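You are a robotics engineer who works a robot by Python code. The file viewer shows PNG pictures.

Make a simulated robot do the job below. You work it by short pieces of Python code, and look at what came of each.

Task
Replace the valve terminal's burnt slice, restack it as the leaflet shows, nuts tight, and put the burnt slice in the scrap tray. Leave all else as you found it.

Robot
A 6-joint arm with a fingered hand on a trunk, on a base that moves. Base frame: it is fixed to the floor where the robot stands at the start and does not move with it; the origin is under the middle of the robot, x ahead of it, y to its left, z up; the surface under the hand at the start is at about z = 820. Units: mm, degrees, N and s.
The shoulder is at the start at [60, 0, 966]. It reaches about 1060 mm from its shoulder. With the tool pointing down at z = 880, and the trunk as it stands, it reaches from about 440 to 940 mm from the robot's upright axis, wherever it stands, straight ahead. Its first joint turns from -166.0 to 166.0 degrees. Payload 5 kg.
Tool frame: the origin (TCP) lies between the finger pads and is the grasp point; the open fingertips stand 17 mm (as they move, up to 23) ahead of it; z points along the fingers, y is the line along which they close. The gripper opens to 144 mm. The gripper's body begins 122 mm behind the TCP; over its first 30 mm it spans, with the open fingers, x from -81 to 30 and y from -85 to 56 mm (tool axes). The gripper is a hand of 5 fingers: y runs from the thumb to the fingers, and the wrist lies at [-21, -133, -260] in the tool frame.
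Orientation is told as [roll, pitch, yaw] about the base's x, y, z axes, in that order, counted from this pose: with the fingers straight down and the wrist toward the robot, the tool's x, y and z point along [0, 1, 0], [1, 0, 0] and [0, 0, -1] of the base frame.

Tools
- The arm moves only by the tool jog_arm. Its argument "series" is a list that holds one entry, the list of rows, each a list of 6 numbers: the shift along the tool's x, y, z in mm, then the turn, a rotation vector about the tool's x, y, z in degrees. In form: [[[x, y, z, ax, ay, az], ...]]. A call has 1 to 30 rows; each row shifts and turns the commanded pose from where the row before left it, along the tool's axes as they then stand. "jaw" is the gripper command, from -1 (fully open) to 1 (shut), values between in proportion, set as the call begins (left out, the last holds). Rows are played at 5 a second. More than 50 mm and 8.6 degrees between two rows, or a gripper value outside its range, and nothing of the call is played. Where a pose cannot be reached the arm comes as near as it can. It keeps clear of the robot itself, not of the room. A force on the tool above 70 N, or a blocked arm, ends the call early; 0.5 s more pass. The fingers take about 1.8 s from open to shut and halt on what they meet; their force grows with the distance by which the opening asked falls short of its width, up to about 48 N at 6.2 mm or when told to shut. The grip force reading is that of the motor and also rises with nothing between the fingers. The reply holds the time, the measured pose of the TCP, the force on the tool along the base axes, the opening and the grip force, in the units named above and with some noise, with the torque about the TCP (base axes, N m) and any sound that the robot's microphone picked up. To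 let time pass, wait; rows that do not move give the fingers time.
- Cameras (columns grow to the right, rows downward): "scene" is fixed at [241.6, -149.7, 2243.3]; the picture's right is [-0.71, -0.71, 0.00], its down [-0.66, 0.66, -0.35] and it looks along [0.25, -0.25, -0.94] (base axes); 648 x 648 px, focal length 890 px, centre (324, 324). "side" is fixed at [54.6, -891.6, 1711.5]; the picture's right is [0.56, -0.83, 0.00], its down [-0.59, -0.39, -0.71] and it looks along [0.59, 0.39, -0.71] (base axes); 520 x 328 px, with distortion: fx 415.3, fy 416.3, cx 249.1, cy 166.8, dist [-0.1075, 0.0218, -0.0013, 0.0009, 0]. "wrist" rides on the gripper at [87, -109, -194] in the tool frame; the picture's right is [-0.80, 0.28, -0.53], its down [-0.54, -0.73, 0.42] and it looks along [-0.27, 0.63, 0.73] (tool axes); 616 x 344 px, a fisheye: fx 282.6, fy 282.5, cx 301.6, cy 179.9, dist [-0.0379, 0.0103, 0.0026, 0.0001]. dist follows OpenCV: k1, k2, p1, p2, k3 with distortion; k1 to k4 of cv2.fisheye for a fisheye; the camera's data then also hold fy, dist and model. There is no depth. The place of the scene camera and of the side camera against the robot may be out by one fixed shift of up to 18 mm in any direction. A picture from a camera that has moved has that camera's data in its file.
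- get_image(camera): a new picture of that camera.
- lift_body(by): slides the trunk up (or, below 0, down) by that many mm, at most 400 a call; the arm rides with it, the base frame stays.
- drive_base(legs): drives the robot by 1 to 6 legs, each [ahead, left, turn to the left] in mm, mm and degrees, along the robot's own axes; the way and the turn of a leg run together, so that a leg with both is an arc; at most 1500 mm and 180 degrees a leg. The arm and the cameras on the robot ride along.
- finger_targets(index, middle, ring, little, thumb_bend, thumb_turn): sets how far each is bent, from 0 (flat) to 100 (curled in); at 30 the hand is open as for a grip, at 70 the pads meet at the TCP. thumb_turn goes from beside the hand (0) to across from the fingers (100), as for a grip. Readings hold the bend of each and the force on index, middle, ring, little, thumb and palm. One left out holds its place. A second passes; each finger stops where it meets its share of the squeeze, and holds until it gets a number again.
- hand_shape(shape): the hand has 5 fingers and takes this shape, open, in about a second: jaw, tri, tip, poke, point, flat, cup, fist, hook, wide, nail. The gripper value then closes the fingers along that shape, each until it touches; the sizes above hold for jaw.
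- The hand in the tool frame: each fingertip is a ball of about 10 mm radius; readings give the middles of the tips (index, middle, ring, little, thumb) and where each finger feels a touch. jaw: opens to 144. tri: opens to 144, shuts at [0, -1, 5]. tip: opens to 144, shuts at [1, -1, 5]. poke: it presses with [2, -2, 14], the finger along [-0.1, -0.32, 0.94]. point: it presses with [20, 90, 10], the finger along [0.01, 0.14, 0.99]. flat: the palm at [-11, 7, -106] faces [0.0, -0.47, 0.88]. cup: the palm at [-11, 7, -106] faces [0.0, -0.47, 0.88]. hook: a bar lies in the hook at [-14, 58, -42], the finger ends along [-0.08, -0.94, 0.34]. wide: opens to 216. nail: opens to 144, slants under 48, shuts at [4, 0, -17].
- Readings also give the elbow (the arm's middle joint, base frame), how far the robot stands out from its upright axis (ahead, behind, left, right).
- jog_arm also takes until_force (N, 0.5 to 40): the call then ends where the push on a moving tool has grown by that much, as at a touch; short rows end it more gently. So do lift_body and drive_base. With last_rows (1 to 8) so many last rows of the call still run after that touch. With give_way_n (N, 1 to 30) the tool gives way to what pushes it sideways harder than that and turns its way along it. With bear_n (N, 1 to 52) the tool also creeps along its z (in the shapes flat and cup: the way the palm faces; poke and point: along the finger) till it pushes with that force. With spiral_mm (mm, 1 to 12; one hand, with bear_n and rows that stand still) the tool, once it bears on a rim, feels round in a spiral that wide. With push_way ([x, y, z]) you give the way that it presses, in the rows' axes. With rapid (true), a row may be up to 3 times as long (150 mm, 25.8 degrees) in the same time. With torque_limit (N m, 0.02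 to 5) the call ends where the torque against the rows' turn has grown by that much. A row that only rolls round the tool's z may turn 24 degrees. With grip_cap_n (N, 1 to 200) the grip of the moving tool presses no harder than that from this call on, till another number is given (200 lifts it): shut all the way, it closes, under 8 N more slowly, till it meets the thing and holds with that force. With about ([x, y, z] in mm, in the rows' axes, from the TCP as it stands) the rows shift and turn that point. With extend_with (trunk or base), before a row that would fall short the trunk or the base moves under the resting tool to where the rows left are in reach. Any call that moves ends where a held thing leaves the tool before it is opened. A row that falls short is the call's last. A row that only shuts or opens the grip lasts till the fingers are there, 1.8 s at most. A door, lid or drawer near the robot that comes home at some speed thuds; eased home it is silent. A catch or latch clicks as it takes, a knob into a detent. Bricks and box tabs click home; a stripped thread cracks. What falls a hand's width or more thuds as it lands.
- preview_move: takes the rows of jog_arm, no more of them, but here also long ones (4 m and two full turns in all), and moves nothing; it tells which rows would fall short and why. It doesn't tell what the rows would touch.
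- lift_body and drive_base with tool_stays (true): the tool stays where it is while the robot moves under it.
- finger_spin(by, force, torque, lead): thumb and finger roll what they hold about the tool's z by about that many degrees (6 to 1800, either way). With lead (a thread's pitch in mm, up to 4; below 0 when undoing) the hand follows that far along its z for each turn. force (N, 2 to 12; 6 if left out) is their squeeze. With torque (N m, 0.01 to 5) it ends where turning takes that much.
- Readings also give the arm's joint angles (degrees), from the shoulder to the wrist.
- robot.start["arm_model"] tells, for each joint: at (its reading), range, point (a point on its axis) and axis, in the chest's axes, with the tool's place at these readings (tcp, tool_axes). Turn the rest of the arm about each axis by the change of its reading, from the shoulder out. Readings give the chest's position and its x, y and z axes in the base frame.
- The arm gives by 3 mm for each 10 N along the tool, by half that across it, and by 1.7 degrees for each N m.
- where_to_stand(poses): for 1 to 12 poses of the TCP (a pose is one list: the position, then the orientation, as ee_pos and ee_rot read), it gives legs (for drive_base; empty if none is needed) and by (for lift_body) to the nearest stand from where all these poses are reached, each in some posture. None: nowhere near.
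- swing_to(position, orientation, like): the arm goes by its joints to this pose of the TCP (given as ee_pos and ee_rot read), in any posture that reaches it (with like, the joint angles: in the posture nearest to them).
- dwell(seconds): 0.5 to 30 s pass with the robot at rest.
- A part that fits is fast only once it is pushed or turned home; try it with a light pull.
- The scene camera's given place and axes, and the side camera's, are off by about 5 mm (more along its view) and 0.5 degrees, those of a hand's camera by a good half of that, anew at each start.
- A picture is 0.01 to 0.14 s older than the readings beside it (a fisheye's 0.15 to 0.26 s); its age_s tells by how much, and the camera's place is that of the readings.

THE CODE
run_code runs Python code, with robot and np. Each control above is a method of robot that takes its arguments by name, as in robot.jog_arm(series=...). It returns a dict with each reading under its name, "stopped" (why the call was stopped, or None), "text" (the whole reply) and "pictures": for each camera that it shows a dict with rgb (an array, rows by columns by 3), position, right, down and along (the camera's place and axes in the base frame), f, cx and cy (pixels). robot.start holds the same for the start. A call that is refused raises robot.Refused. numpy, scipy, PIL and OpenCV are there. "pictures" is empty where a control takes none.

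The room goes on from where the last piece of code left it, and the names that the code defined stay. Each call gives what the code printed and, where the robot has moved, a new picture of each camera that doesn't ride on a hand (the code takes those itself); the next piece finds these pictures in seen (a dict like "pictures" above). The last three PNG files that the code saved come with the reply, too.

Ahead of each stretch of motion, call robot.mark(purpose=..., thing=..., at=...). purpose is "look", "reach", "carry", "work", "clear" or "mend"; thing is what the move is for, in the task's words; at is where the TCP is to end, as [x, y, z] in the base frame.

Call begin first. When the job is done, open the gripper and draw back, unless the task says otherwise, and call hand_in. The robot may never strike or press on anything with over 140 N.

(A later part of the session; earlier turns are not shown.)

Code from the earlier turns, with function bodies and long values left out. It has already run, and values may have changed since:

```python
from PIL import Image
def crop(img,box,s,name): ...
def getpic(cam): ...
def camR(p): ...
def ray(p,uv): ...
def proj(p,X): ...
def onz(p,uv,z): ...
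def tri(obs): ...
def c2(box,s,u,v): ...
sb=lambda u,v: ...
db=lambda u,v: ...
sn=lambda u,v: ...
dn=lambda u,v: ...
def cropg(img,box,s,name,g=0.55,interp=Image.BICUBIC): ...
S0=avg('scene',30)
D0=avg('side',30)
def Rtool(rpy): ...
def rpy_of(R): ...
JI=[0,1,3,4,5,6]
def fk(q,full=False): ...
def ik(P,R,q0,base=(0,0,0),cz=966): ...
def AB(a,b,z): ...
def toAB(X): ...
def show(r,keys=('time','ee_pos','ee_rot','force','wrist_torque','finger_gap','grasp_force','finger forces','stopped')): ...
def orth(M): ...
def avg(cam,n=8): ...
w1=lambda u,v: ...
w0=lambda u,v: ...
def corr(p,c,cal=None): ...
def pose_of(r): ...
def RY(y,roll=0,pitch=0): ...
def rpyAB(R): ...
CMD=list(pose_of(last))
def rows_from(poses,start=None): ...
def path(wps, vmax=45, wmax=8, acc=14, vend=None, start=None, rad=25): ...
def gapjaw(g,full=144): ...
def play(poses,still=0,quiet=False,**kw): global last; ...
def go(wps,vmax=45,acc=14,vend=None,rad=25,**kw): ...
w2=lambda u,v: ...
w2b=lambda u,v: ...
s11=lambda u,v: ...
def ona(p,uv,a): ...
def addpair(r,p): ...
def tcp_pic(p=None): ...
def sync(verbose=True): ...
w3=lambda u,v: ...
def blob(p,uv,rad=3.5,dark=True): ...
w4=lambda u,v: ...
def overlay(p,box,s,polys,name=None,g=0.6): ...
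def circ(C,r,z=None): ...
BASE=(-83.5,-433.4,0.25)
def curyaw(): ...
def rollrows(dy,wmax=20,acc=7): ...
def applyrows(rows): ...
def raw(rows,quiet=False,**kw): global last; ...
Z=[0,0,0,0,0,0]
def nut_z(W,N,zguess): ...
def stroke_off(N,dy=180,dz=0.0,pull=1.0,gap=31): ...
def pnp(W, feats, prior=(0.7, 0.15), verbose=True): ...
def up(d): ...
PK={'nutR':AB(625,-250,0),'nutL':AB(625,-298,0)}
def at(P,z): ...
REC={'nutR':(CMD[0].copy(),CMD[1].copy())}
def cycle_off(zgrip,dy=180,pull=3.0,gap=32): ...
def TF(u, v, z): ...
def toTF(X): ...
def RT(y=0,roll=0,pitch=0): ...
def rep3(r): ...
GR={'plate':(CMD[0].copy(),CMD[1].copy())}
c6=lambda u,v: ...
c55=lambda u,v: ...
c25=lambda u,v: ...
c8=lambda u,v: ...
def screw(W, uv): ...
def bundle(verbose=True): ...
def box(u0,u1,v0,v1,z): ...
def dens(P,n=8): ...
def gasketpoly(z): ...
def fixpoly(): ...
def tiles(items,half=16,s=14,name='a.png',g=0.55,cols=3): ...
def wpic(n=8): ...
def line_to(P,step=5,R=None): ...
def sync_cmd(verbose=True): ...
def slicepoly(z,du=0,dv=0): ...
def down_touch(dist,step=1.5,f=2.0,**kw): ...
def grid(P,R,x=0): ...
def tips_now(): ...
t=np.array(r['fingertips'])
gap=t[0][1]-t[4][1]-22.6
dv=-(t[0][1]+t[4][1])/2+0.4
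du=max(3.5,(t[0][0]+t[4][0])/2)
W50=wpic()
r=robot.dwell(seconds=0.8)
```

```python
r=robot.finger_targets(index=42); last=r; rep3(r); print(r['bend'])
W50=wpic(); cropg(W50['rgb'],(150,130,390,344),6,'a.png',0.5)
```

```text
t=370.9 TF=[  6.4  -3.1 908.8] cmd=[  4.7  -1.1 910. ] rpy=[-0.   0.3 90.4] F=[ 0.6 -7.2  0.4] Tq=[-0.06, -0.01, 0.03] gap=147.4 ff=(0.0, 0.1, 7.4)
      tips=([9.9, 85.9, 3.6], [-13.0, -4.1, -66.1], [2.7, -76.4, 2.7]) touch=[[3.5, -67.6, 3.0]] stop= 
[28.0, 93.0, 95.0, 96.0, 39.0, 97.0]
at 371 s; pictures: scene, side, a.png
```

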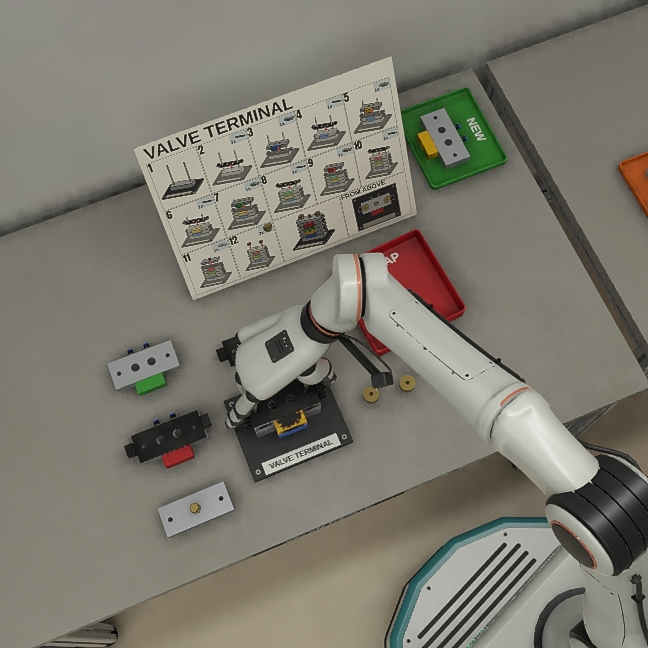

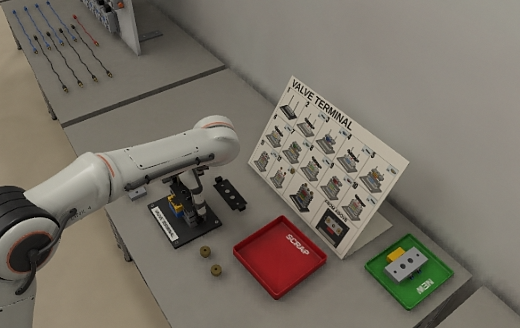

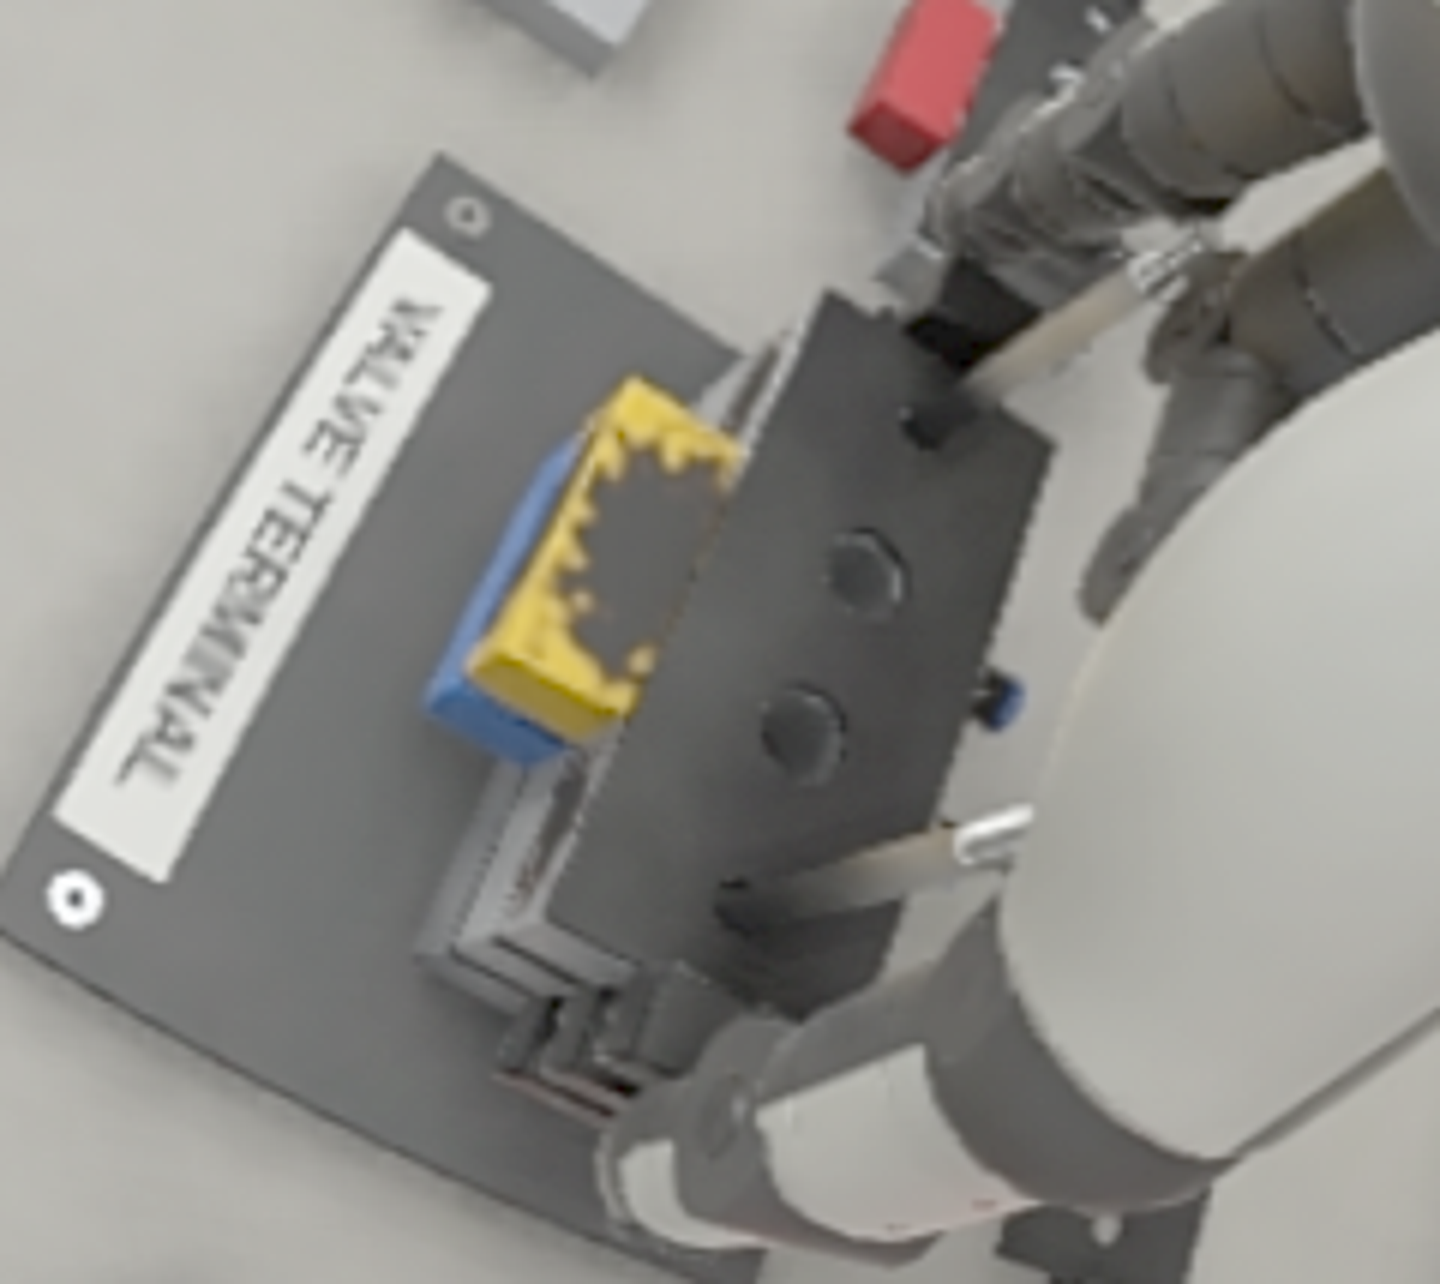

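```python
robot.mark(purpose='mend',thing='gasket above the burnt slice',at=TF(3.5,0,910).tolist())
r=raw(rows_from([(TF(3.7,0.3,910),RT(90))])+[Z,Z],jaw=-1)
r=raw([Z,Z,Z],jaw=1,grip_cap_n=9); print(r['shape'],r['bend'])
W50=wpic(); cropg(W50['rgb'],(150,130,390,344),6,'a.png',0.5)
```

```text
t=371.8 TF=[  2.7  -0.1 909.6] cmd=[  3.7   0.3 910. ] rpy=[ 0.   0.2 90.4] F=[-0.2 -0.2  0.1] Tq=[0.02, 0.03, 0.05] gap=135.2 ff=(0.1, 0.0, 0.0)
      tips=([-1.1, 81.8, 3.4], [-13.0, -4.1, -66.1], [0.0, -82.8, 3.5]) touch=[] stop= 
t=373.5 TF=[  2.9  -0.  910.1] cmd=[  3.7   0.3 910. ] rpy=[ 0.   0.1 90.3] F=[-0.1  1.1  1.1] Tq=[-0.0, -0.02, -0.02] gap=130.2 ff=(9.9, 0.1, 8.1)
      tips=([0.4, 74.6, 4.6], [-12.0, -5.3, -80.7], [-0.3, -80.8, 3.4]) touch=[[0.1, 68.2, 2.8], [-0.2, -72.1, 2.8]] stop= 
tip [34.0, 100.0, 100.0, 100.0, 32.0, 97.0]
at 373 s; pictures: scene, side, a.png
```

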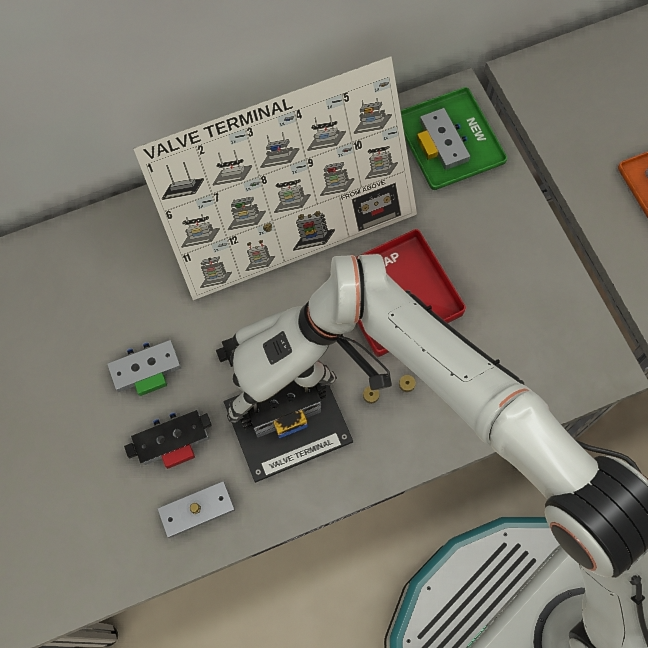

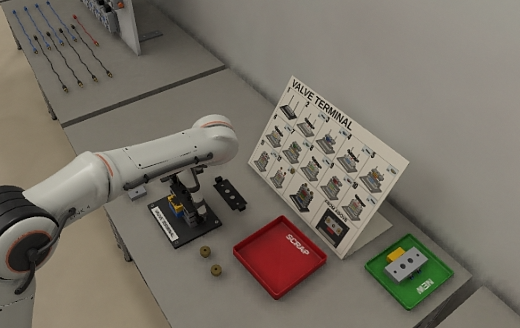

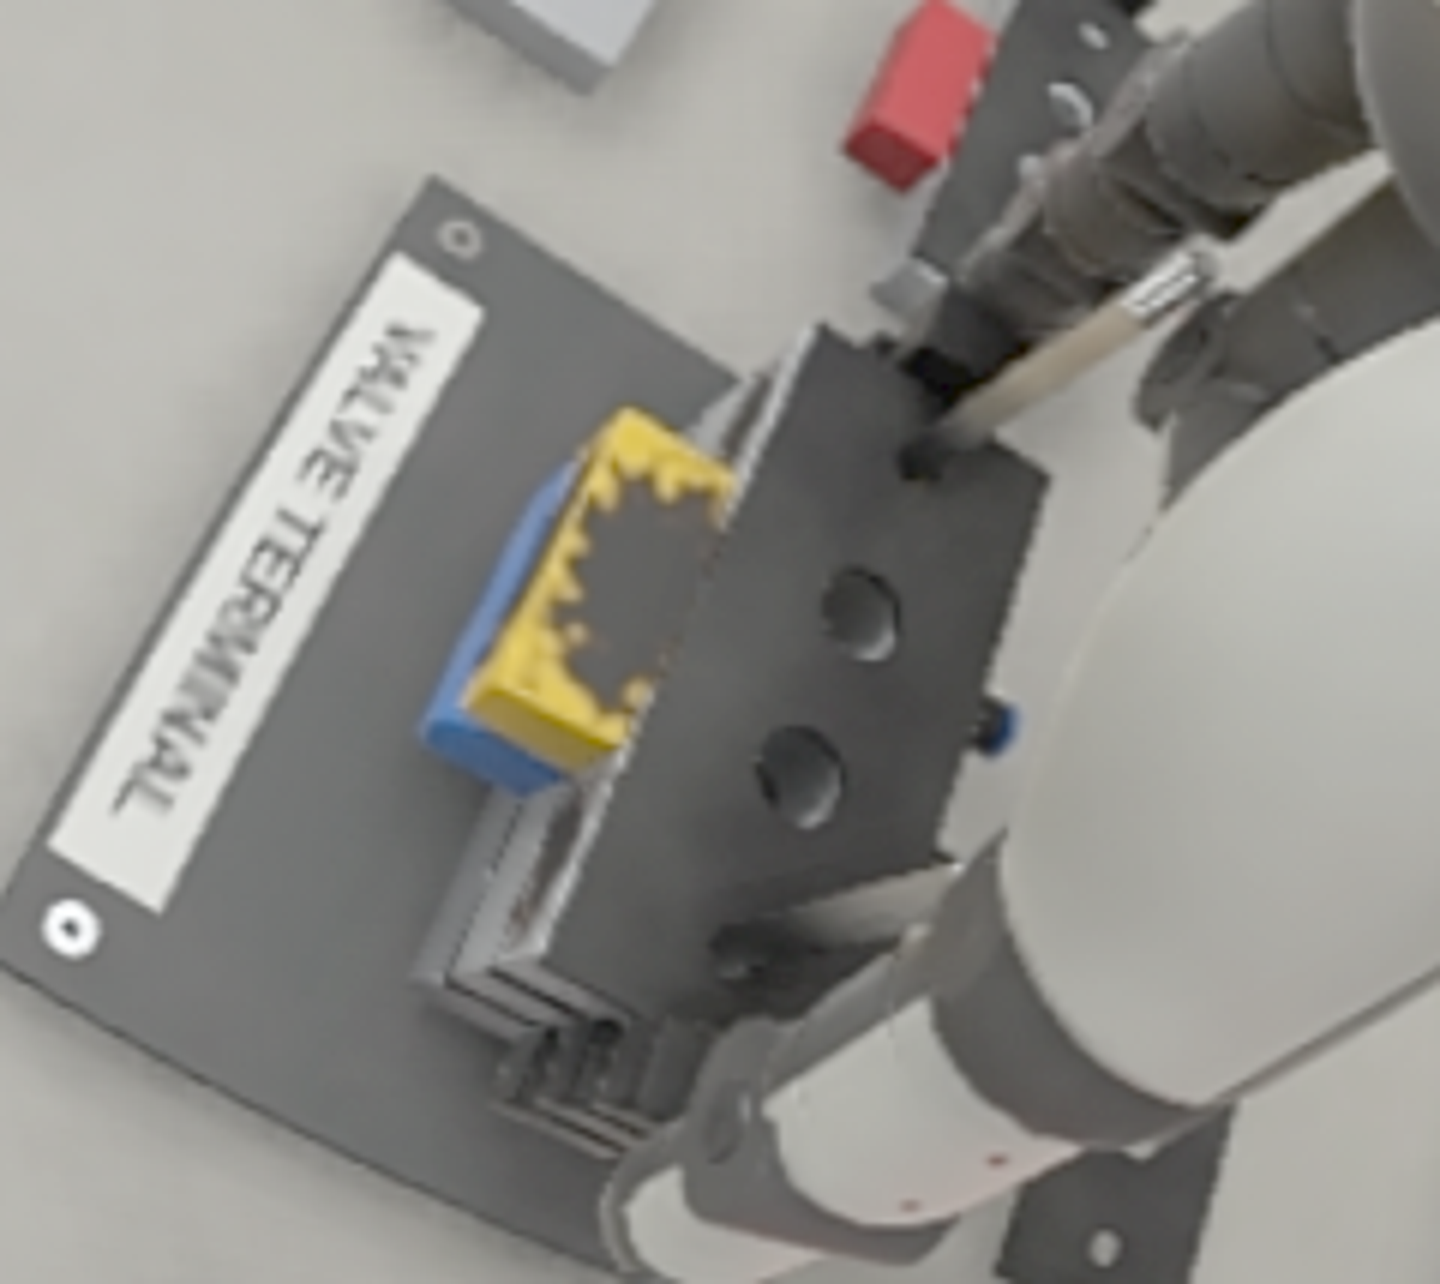

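```python
GR['g3']=(CMD[0].copy(),CMD[1].copy())
robot.mark(purpose='carry',thing='gasket above the burnt slice',at=at(PK['green'],856).tolist())
zs=[912,916]+list(np.arange(921,987,5))+[989]
r=raw(rows_from([(TF(3.5,1.2,z),RT(90)) for z in zs])+[Z,Z],until_force=5)
W51=wpic(); cropg(W51['rgb'],(150,130,390,344),6,'a.png',0.5)
S6=avg('scene',10); Sc=corr(S6,'scene')
gh=[toTF(onz(Sc,blob(S6,uv,2.5),840.7)) for uv in [(119,374),(168,355)]]; print(gh)
qn=np.array([last['joint angles'][i] for i in JI]); print(ik(TF(162,187,856),RT(90),qn,BASE),ik(TF(162,187,1000),RT(90),qn,BASE))
```

```text
t=377.6 TF=[  4.4   2.9 988.5] cmd=[  3.5   1.2 989. ] rpy=[ 0.   0.2 90.3] F=[-0.8  0.1 -0.2] Tq=[0.02, -0.0, 0.0] gap=129.6 ff=(8.9, 0.1, 8.6)
      tips=([0.4, 74.6, 4.6], [-11.5, -3.1, -82.9], [0.6, -82.4, 2.8]) touch=[[0.0, 67.2, 3.7], [1.3, -73.2, 3.3]] stop= 
[array([161. , 227.2, 840.7]), array([160.4, 143. , 840.7])]
(array([ -4.3,  72.8,  11.8,   6.3,  91.3, -92.4]), np.float64(17.746682920396985)) (array([ -4.1,  62.8,  11.8,   3.2,  97.5, -90. ]), np.float64(46.08104732326473))
at 378 s; pictures: scene, side, a.png
```

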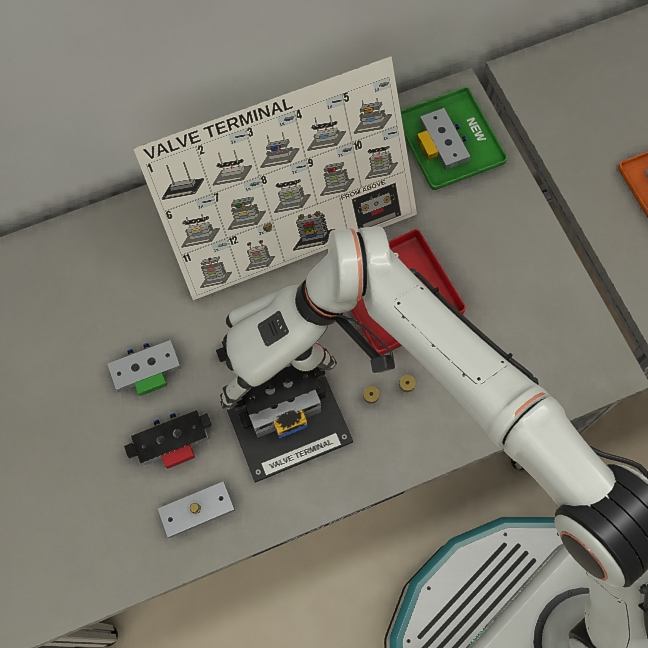

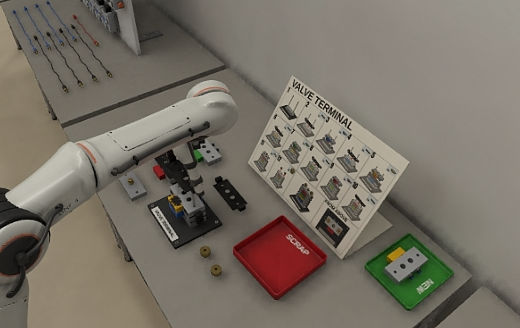

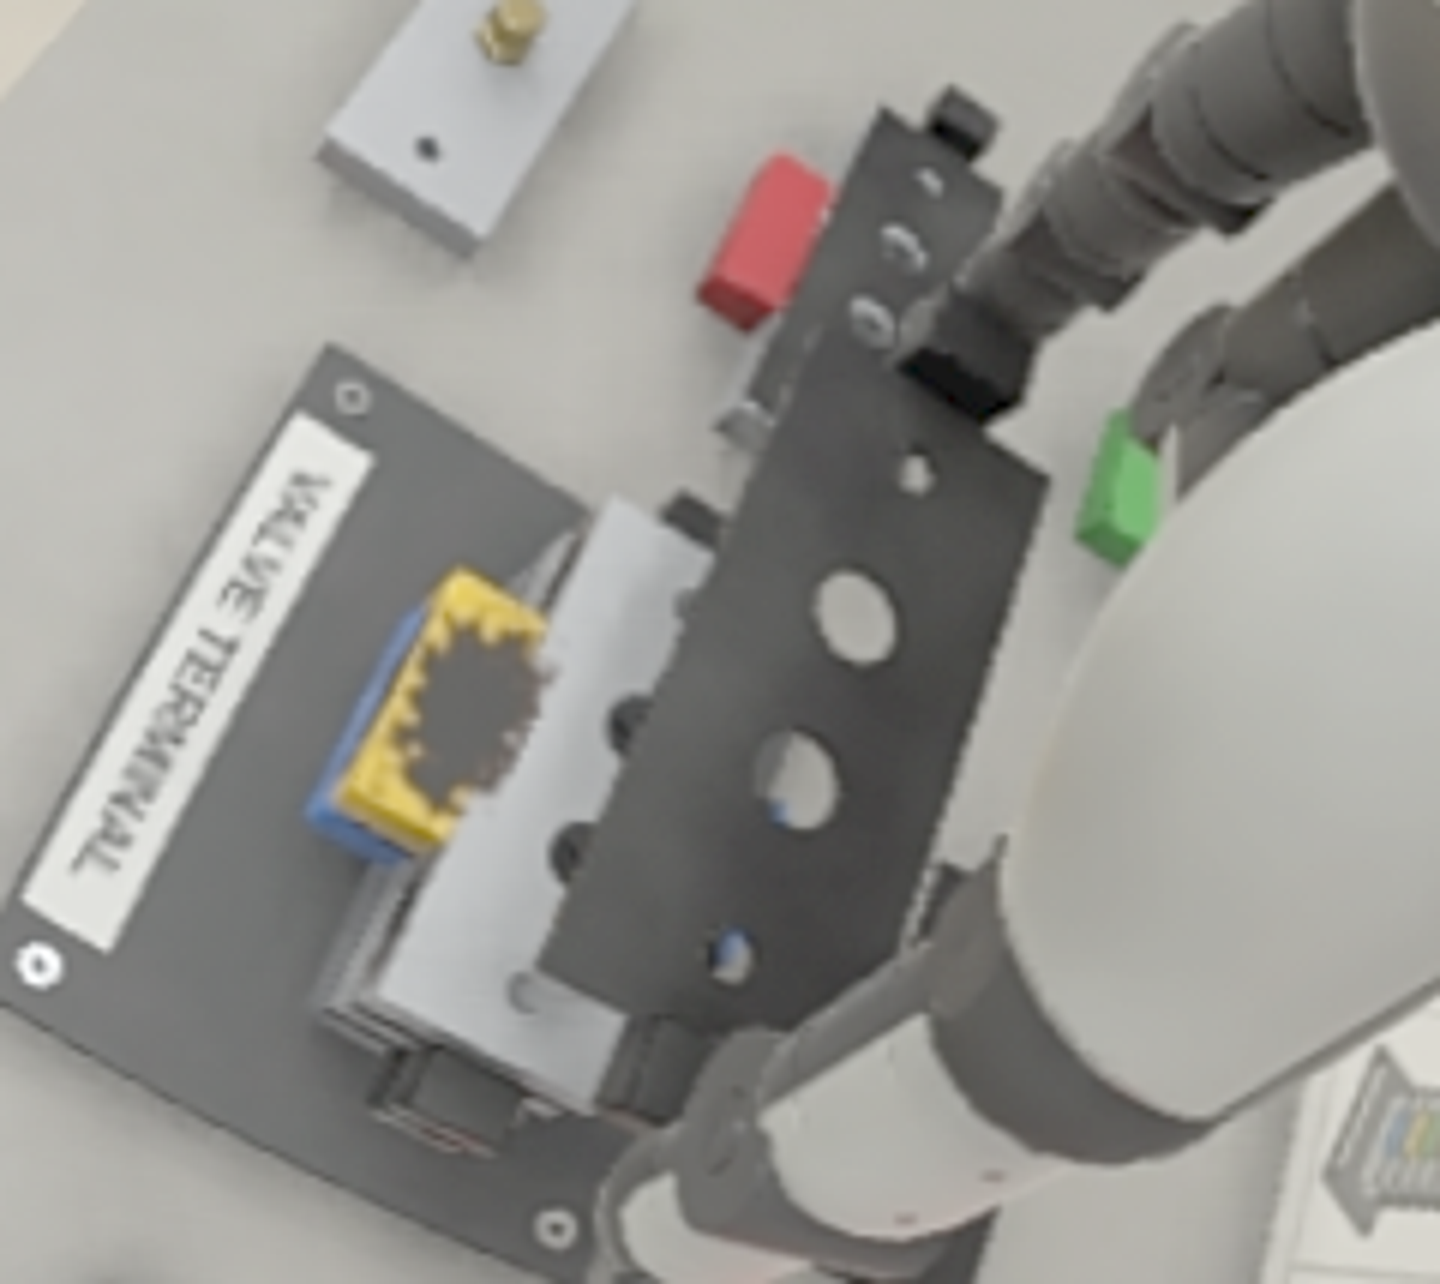

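```python
for (a,b,z,y) in [(815,78,856,70),(815,78,856,60),(815,78,930,60),(560,-400,838,90),(560,-400,838,70),(560,-400,960,90),(760,-555,840,70),(760,-555,840,-20),(720,-555,840,60),(720,-555,840,-30),(1018,-562,840,0),(1018,-562,880,0),(1018,-562,900,0),(780,-357,845,0)]:
    q,e=ik(AB(a,b,z),RY(y),[0,0,110,-40,50,30] if y<30 else qn,BASE,966); print((a,b,z,y),q,round(e,1))
Sc=corr(S0,'scene')
for uv in [(333,269),(417,230),(466,309),(378,354)]: print('scrap',toAB(onz(Sc,uv,845)))
for uv in [(401,111),(467,87),(507,160),(434,190)]: print('new',toAB(onz(Sc,uv,835)))
for uv in [(648,388),(472,69),(195,578)]: print('table',toAB(onz(Sc,uv,821)))
print('leaflet',[toAB(tri([(Sc,a),(corr(D0,'side'),b)])[0]) for a,b in [((391,57),(409,162)),((417,214),(342,259))]])
```

```text
(815, 78, 856, 70) [ -5.9  59.   36.4   8.9  68.5 -69.2] 0.0
(815, 78, 856, 60) [ -7.2  53.5  46.    7.6  58.1 -55.6] 0.0
(815, 78, 930, 60) [ -7.2  54.1  34.6   0.9  70.2 -54.6] 0.0
(560, -400, 838, 90) [  38.8    9.8  116.3   13.9   83.3 -148.3] 0.0
(560, -400, 838, 70) [  40.5    3.3  124.3   24.9   70.  -132.5] 0.0
(560, -400, 960, 90) [  38.8    2.3  106.9    4.3  101.  -145.2] 0.0
(760, -555, 840, 70) [  48.2   39.6   71.9   11.2   90.7 -134.2] 0.0
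(760, -555, 840, -20) [ 37.   15.9 107.9 -16.5  22.8   9.2] 0.0
(720, -555, 840, 60) [  50.3   29.9   87.4   18.3   79.2 -127.7] 0.0
(720, -555, 840, -30) [ 35.2  10.5 115.1 -36.4  24.8  36.4] 0.0
(1018, -562, 840, 0) [ 36.2  73.7  11.8  -9.5  68.4 -34.3] 2.5
(1018, -562, 880, 0) [ 36.2  70.9  11.8 -10.6  70.9 -34.6] 8.2
(1018, -562, 900, 0) [ 36.2  69.5  11.8 -11.1  72.1 -34.7] 11.6
(780, -357, 845, 0) [ 19.4  16.3 106.6 -12.1  23.5   2.6] 0.0
scrap [ 851.  -275.3  845. ]
scrap [ 863.9 -437.9  845. ]
scrap [ 699.  -453.7  845. ]
scrap [ 682.  -285.9  845. ]
new [1100.3 -512.9  835. ]
new [1101.2 -647.3  835. ]
new [ 933.8 -647.4  835. ]
new [ 928.3 -500.9  835. ]
table [ 466.2 -678.5  821. ]
table [1142.1 -679.2  821. ]
table [462.9 113.3 821. ]
leaflet [array([1051.1, -453.8, 1084.7]), array([ 900.9, -456. ,  828. ])]
at 378 s; pictures: none, as the robot has not moved
```

```python
PK['g3']=AB(555,-410,0)
robot.mark(purpose='carry',thing='gasket above the burnt slice',at=at(PK['g3'],838).tolist())
r=go([up(12),(AB(600,-290,1000),RT(88)),(at(PK['g3'],930),RT(85)),(at(PK['g3'],847),RT(85))],rad=50)
r=down_touch(14,step=1.6,f=1.8)
W52=wpic(6)
REC['g3']=(CMD[0].copy(),CMD[1].copy())
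if r['stopped']:
    robot.mark(purpose='clear',thing='gasket above the burnt slice',at=at(PK['g3'],900).tolist())
    r=raw([Z],jaw=-1)
W53=wpic(6)
im=Image.new('RGB',(1440,860)); im.paste(cropg(W52['rgb'],(200,130,380,344),4,None,0.6),(0,0)); im.paste(cropg(W53['rgb'],(200,130,380,344),4,None,0.6),(720,0)); im.save('a.png')
```

```text
t=381.3 TF=[-104.9 -299.4  846.6] cmd=[-102.1 -301.   847. ] rpy=[-0.1  0.1 85.2] F=[-0.1  0.2 -0.3] Tq=[-0.01, 0.01, -0.01] gap=129.7 ff=(9.3, 0.1, 8.9)
      tips=([0.4, 74.6, 4.6], [-11.5, -3.1, -82.9], [-0.2, -80.7, 3.3]) touch=[[0.1, 67.9, 3.9], [0.1, -71.9, 3.2]] stop= 
cmd offset [-1.13, 0.84, 0.7] sd [0.45, 0.31, 0.37]
t=383.6 TF=[-103.8 -300.3  835.3] cmd=[-103.2 -300.2  836. ] rpy=[-0.1  0.  85.2] F=[-0.5  0.6  0.4] Tq=[0.04, -0.01, -0.02] gap=129.4 ff=(9.1, 0.0, 9.1)
      tips=([0.4, 74.6, 4.6], [-11.5, -3.1, -82.9], [-0.2, -80.7, 3.3]) touch=[[0.1, 67.4, 4.5], [0.5, -71.6, 2.4]] stop=stopped in row 9: the force on the tool changed by as much as was aske 
t=385.1 TF=[-103.7 -300.4  835.1] cmd=[-103.2 -300.2  836. ] rpy=[-0.1  0.1 85.2] F=[0.  0.1 0.1] Tq=[-0.07, -0.02, 0.01] gap=134.8 ff=(0.0, 0.0, 0.1)
      tips=([-0.6, 80.5, 4.1], [-11.6, -4.9, -68.6], [0.1, -83.4, 3.9]) touch=[] stop=
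at 387 s; pictures: scene, side, a.png
```

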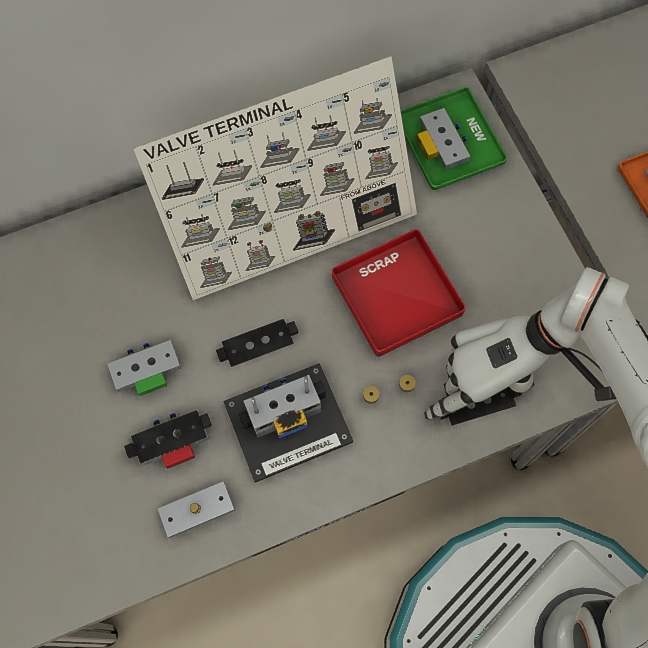

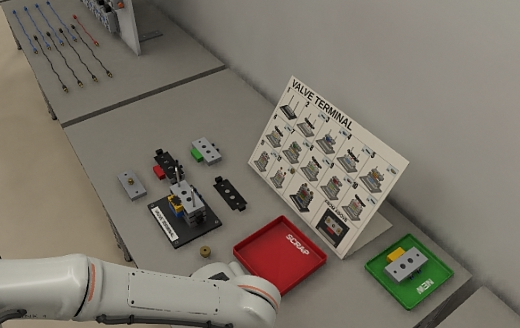

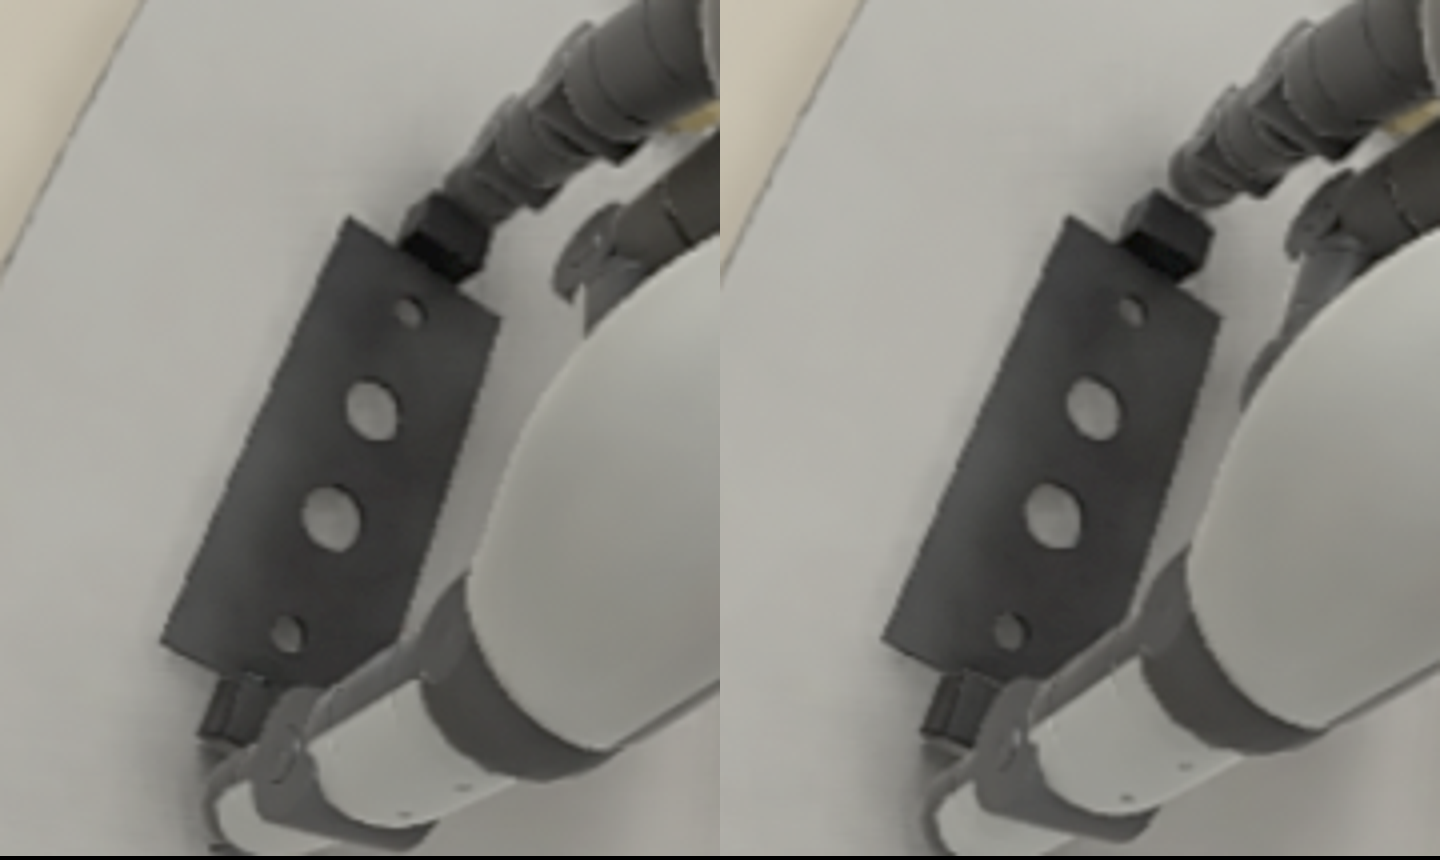

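```python
robot.mark(purpose='reach',thing='burnt slice',at=TF(-5,3.5,892).tolist())
ty=CMD[1][:,1]
r=go([(CMD[0]-1.2*ty+[0,0,6],RT(85)),(CMD[0]-1.2*ty+[0,0,80],RT(82)),(AB(590,-300,1008),RT(45)),(TF(-5,3.5,1010),RT(3)),(TF(-5,3.5,992),RT(0))],rad=45,acc=10)
r=robot.hand_shape(shape='jaw'); last=r; rep3(r)
r=go([(TF(-5,3.5,918),RT())],vmax=20,acc=8,vend=6,jaw=gapjaw(102)); print(r['fingertips'])
r=raw(rows_from(line_to(TF(-5,3.5,892),4)),until_force=3); print(r['fingertips'])
W54=wpic(); cropg(W54['rgb'],(150,130,390,344),6,'a.png',0.6)
```

```text
t=392.1 TF=[ -4.5   2.4 991.2] cmd=[ -5.    3.5 992. ] rpy=[-0.1  0.2  0.2] F=[ 0.3  0.2 -0.8] Tq=[-0.01, -0.03, -0.02] gap=134.8 ff=(0.1, 0.1, 0.0)
      tips=([-0.6, 80.5, 4.1], [-12.2, -5.7, -67.2], [0.1, -83.4, 3.9]) touch=[] stop= 
t=393.2 TF=[ -4.2   2.3 990.9] cmd=[ -5.    3.5 992. ] rpy=[0.  0.  0.4] F=[-0.5  0.4  0.4] Tq=[-0.01, -0.02, 0.01] gap=138.5 ff=(0.0, 0.0, 0.1)
      tips=([9.5, 82.3, 4.4], [-16.5, 79.2, 4.1], [0.1, -83.4, 3.9]) touch=[] stop= 
t=394.8 TF=[ -4.5   2.4 918.8] cmd=[ -5.    3.5 918. ] rpy=[0.  0.  0.2] F=[ 0.5 -1.1 -0.9] Tq=[-0.04, 0.01, 0.03] gap=100.1 ff=(0.1, 0.0, 0.0)
      tips=([9.5, 61.1, 4.9], [-15.0, 61.5, 5.8], [-0.5, -62.1, 3.7]) touch=[] stop= 
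[[9.5, 61.1, 4.9], [-15.0, 61.5, 5.8], [-38.9, 61.9, 0.3], [-61.3, 63.4, -19.1], [-0.5, -62.1, 3.7]]
t=396.6 TF=[ -3.6   3.8 892.9] cmd=[ -5.    3.5 892. ] rpy=[0.  0.  0.2] F=[ 0.7 -0.9 -0.5] Tq=[0.0, 0.0, -0.03] gap=100.1 ff=(0.1, 0.0, 0.0)
      tips=([9.5, 61.1, 4.9], [-15.0, 61.5, 5.8], [-0.5, -62.1, 3.7]) touch=[] stop= 
[[9.5, 61.1, 4.9], [-15.0, 61.5, 5.8], [-38.9, 61.9, 0.3], [-61.3, 63.4, -19.1], [-0.5, -62.1, 3.7]]
at 397 s; pictures: scene, side, a.png
```

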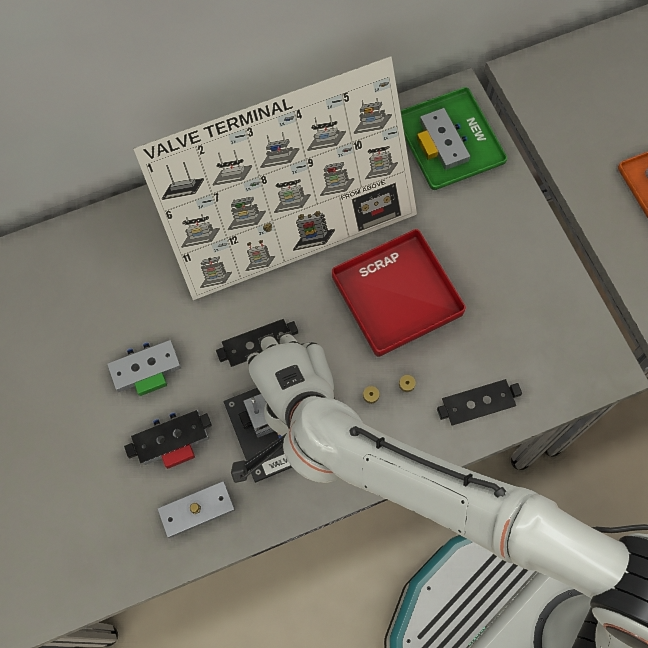

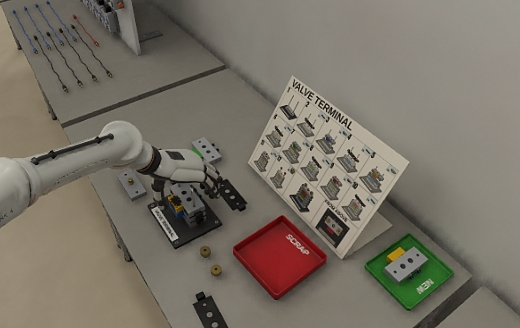

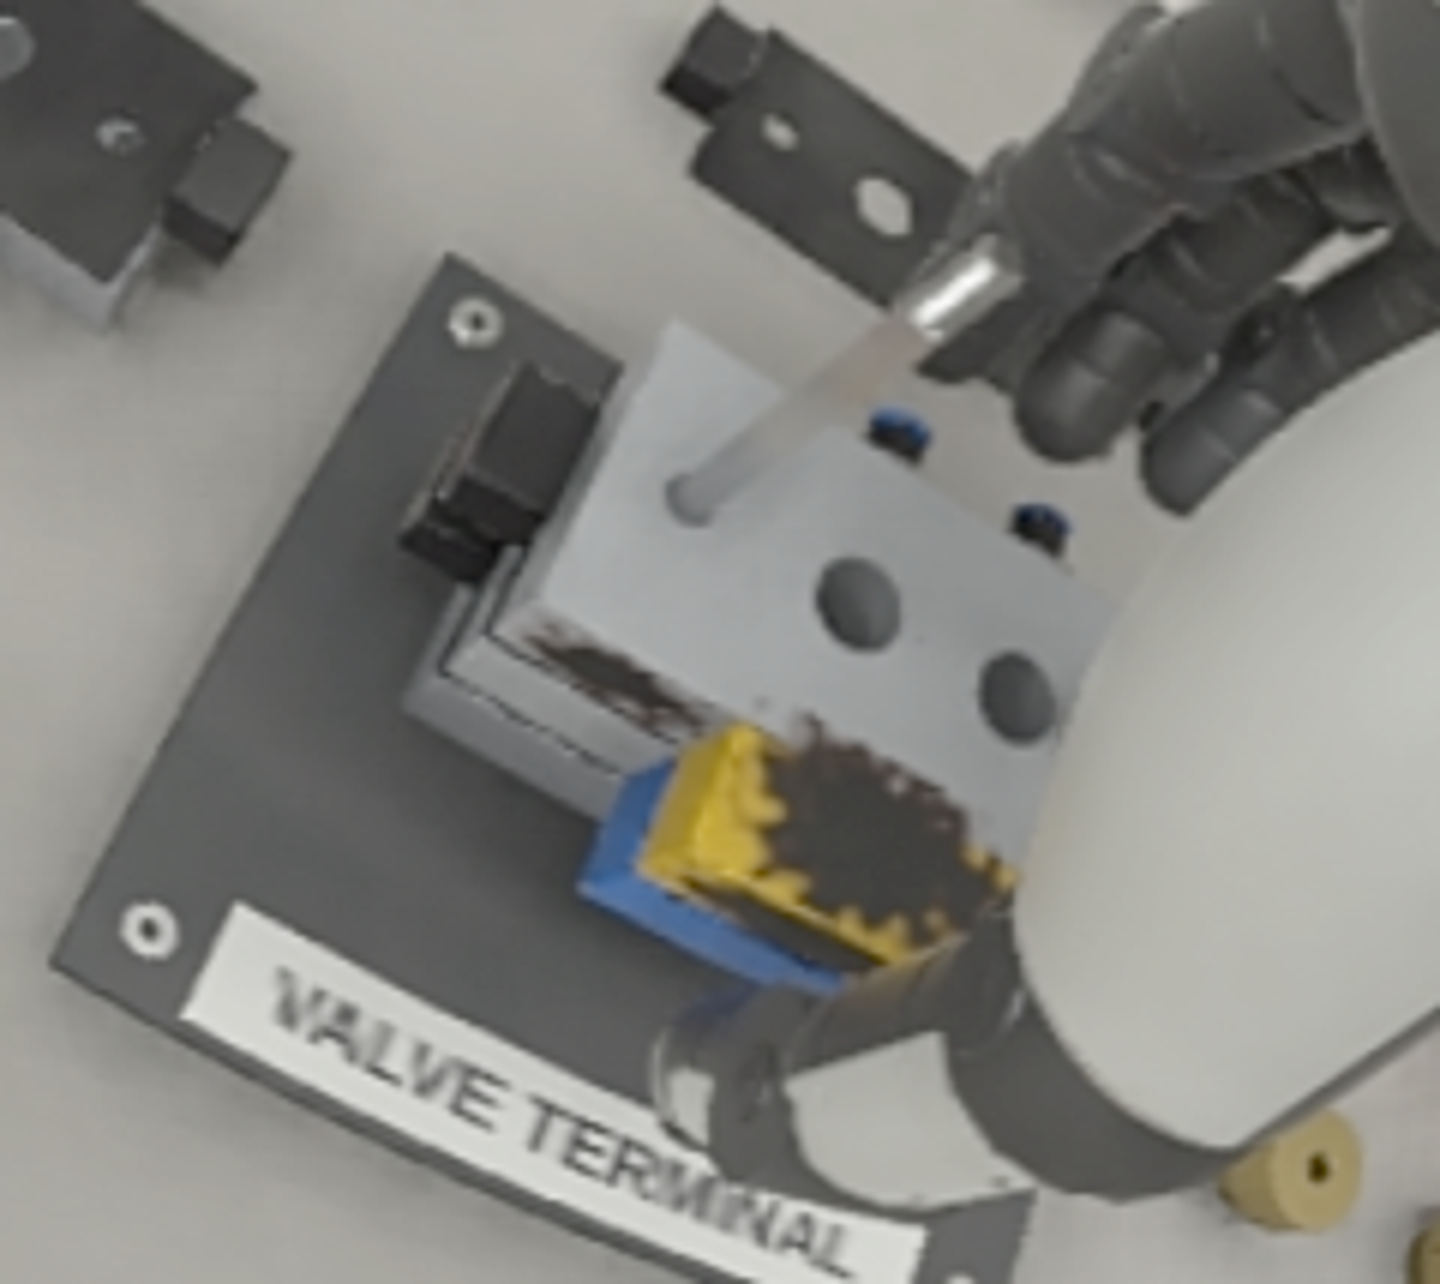

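```python
r=raw([Z,Z,Z,Z],jaw=1,grip_cap_n=22); print(r['fingertips'],r['finger forces'],r['bend'])
W55=wpic(); cropg(W55['rgb'],(150,130,390,344),6,'a.png',0.6)
```

```text
t=398.6 TF=[ -3.6   3.9 892.9] cmd=[ -5.    3.5 892. ] rpy=[0.  0.2 0.3] F=[-0.   0.   0.3] Tq=[0.03, 0.02, 0.03] gap=73.4 ff=(12.0, 6.8, 18.8)
      tips=([8.4, 47.9, 6.4], [-15.8, 48.0, 4.9], [-0.2, -47.8, 4.0]) touch=[[7.6, 40.5, 6.1], [-15.4, 39.9, 5.0], [-0.3, -39.9, 4.1]] stop= 
[[8.4, 47.9, 6.4], [-15.8, 48.0, 4.9], [-38.8, 42.6, -1.1], [-60.5, 44.4, -17.1], [-0.2, -47.8, 4.0]] [12.0, 6.8, 0.1, 0.1, 18.8, 0.1] [49.0, 49.0, 53.0, 53.0, 51.0, 100.0]
at 399 s; pictures: scene, side, a.png
```

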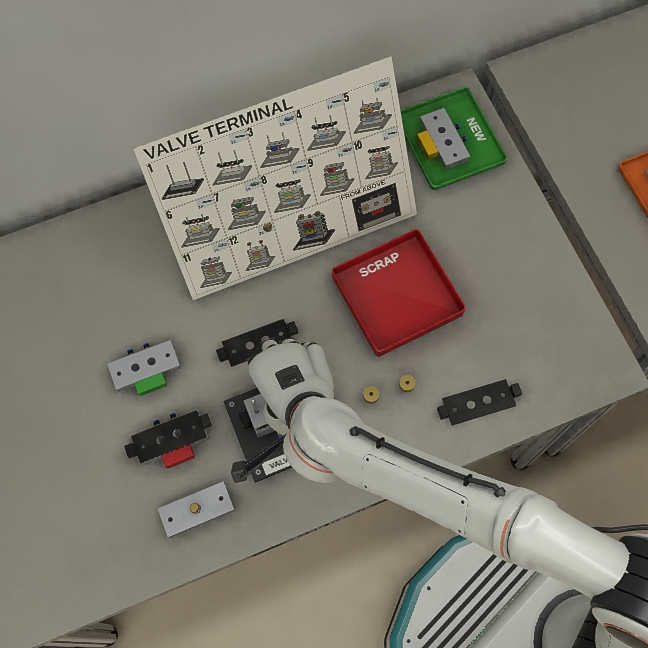

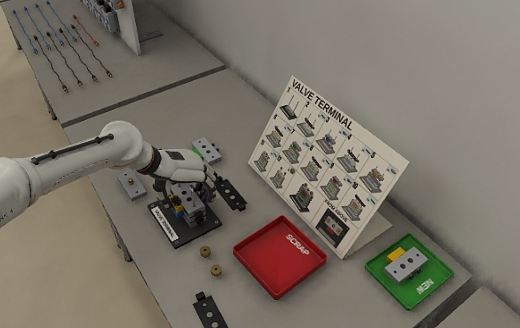

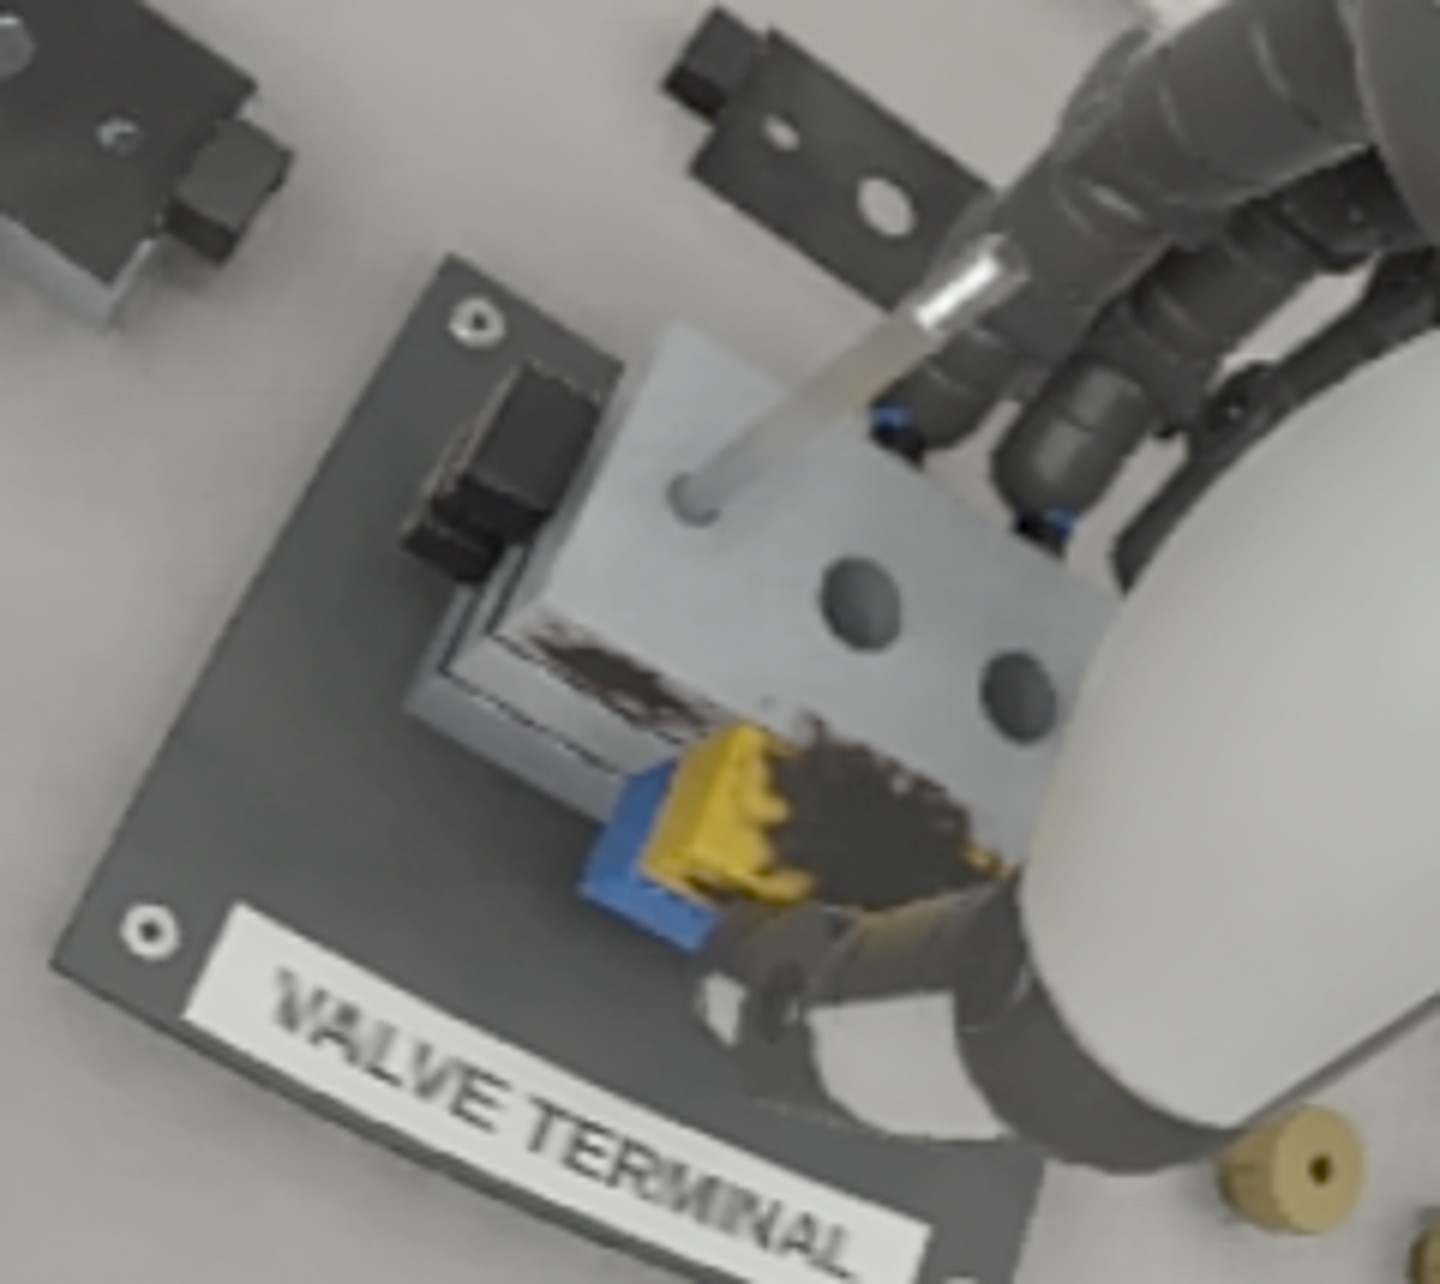

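```python
GR['burnt']=(TF(-4.5,3.5,892.5),RT())
SCR=AB(772,-360,0)
robot.mark(purpose='carry',thing='burnt slice',at=at(SCR,842).tolist())
zs=[895,899]+list(np.arange(904,990,5))+[992]
r=raw(rows_from([(TF(-4.6,3.5,z),RT()) for z in zs])+[Z,Z],until_force=9)
W56=wpic(); cropg(W56['rgb'],(150,130,390,344),6,'a.png',0.6)
```

```text
t=403.4 TF=[ -4.1   2.2 993.2] cmd=[ -4.6   3.5 992. ] rpy=[0.  0.  0.2] F=[-0.3  0.1 -1.5] Tq=[0.01, -0.04, 0.0] gap=72.3 ff=(12.3, 7.2, 19.7)
      tips=([9.1, 48.2, 5.4], [-15.8, 48.0, 4.9], [-0.2, -47.8, 4.0]) touch=[[10.0, 40.0, 6.5], [-15.5, 41.1, 4.7], [-0.2, -40.1, 3.5]] stop=
at 403 s; pictures: scene, side, a.png
```

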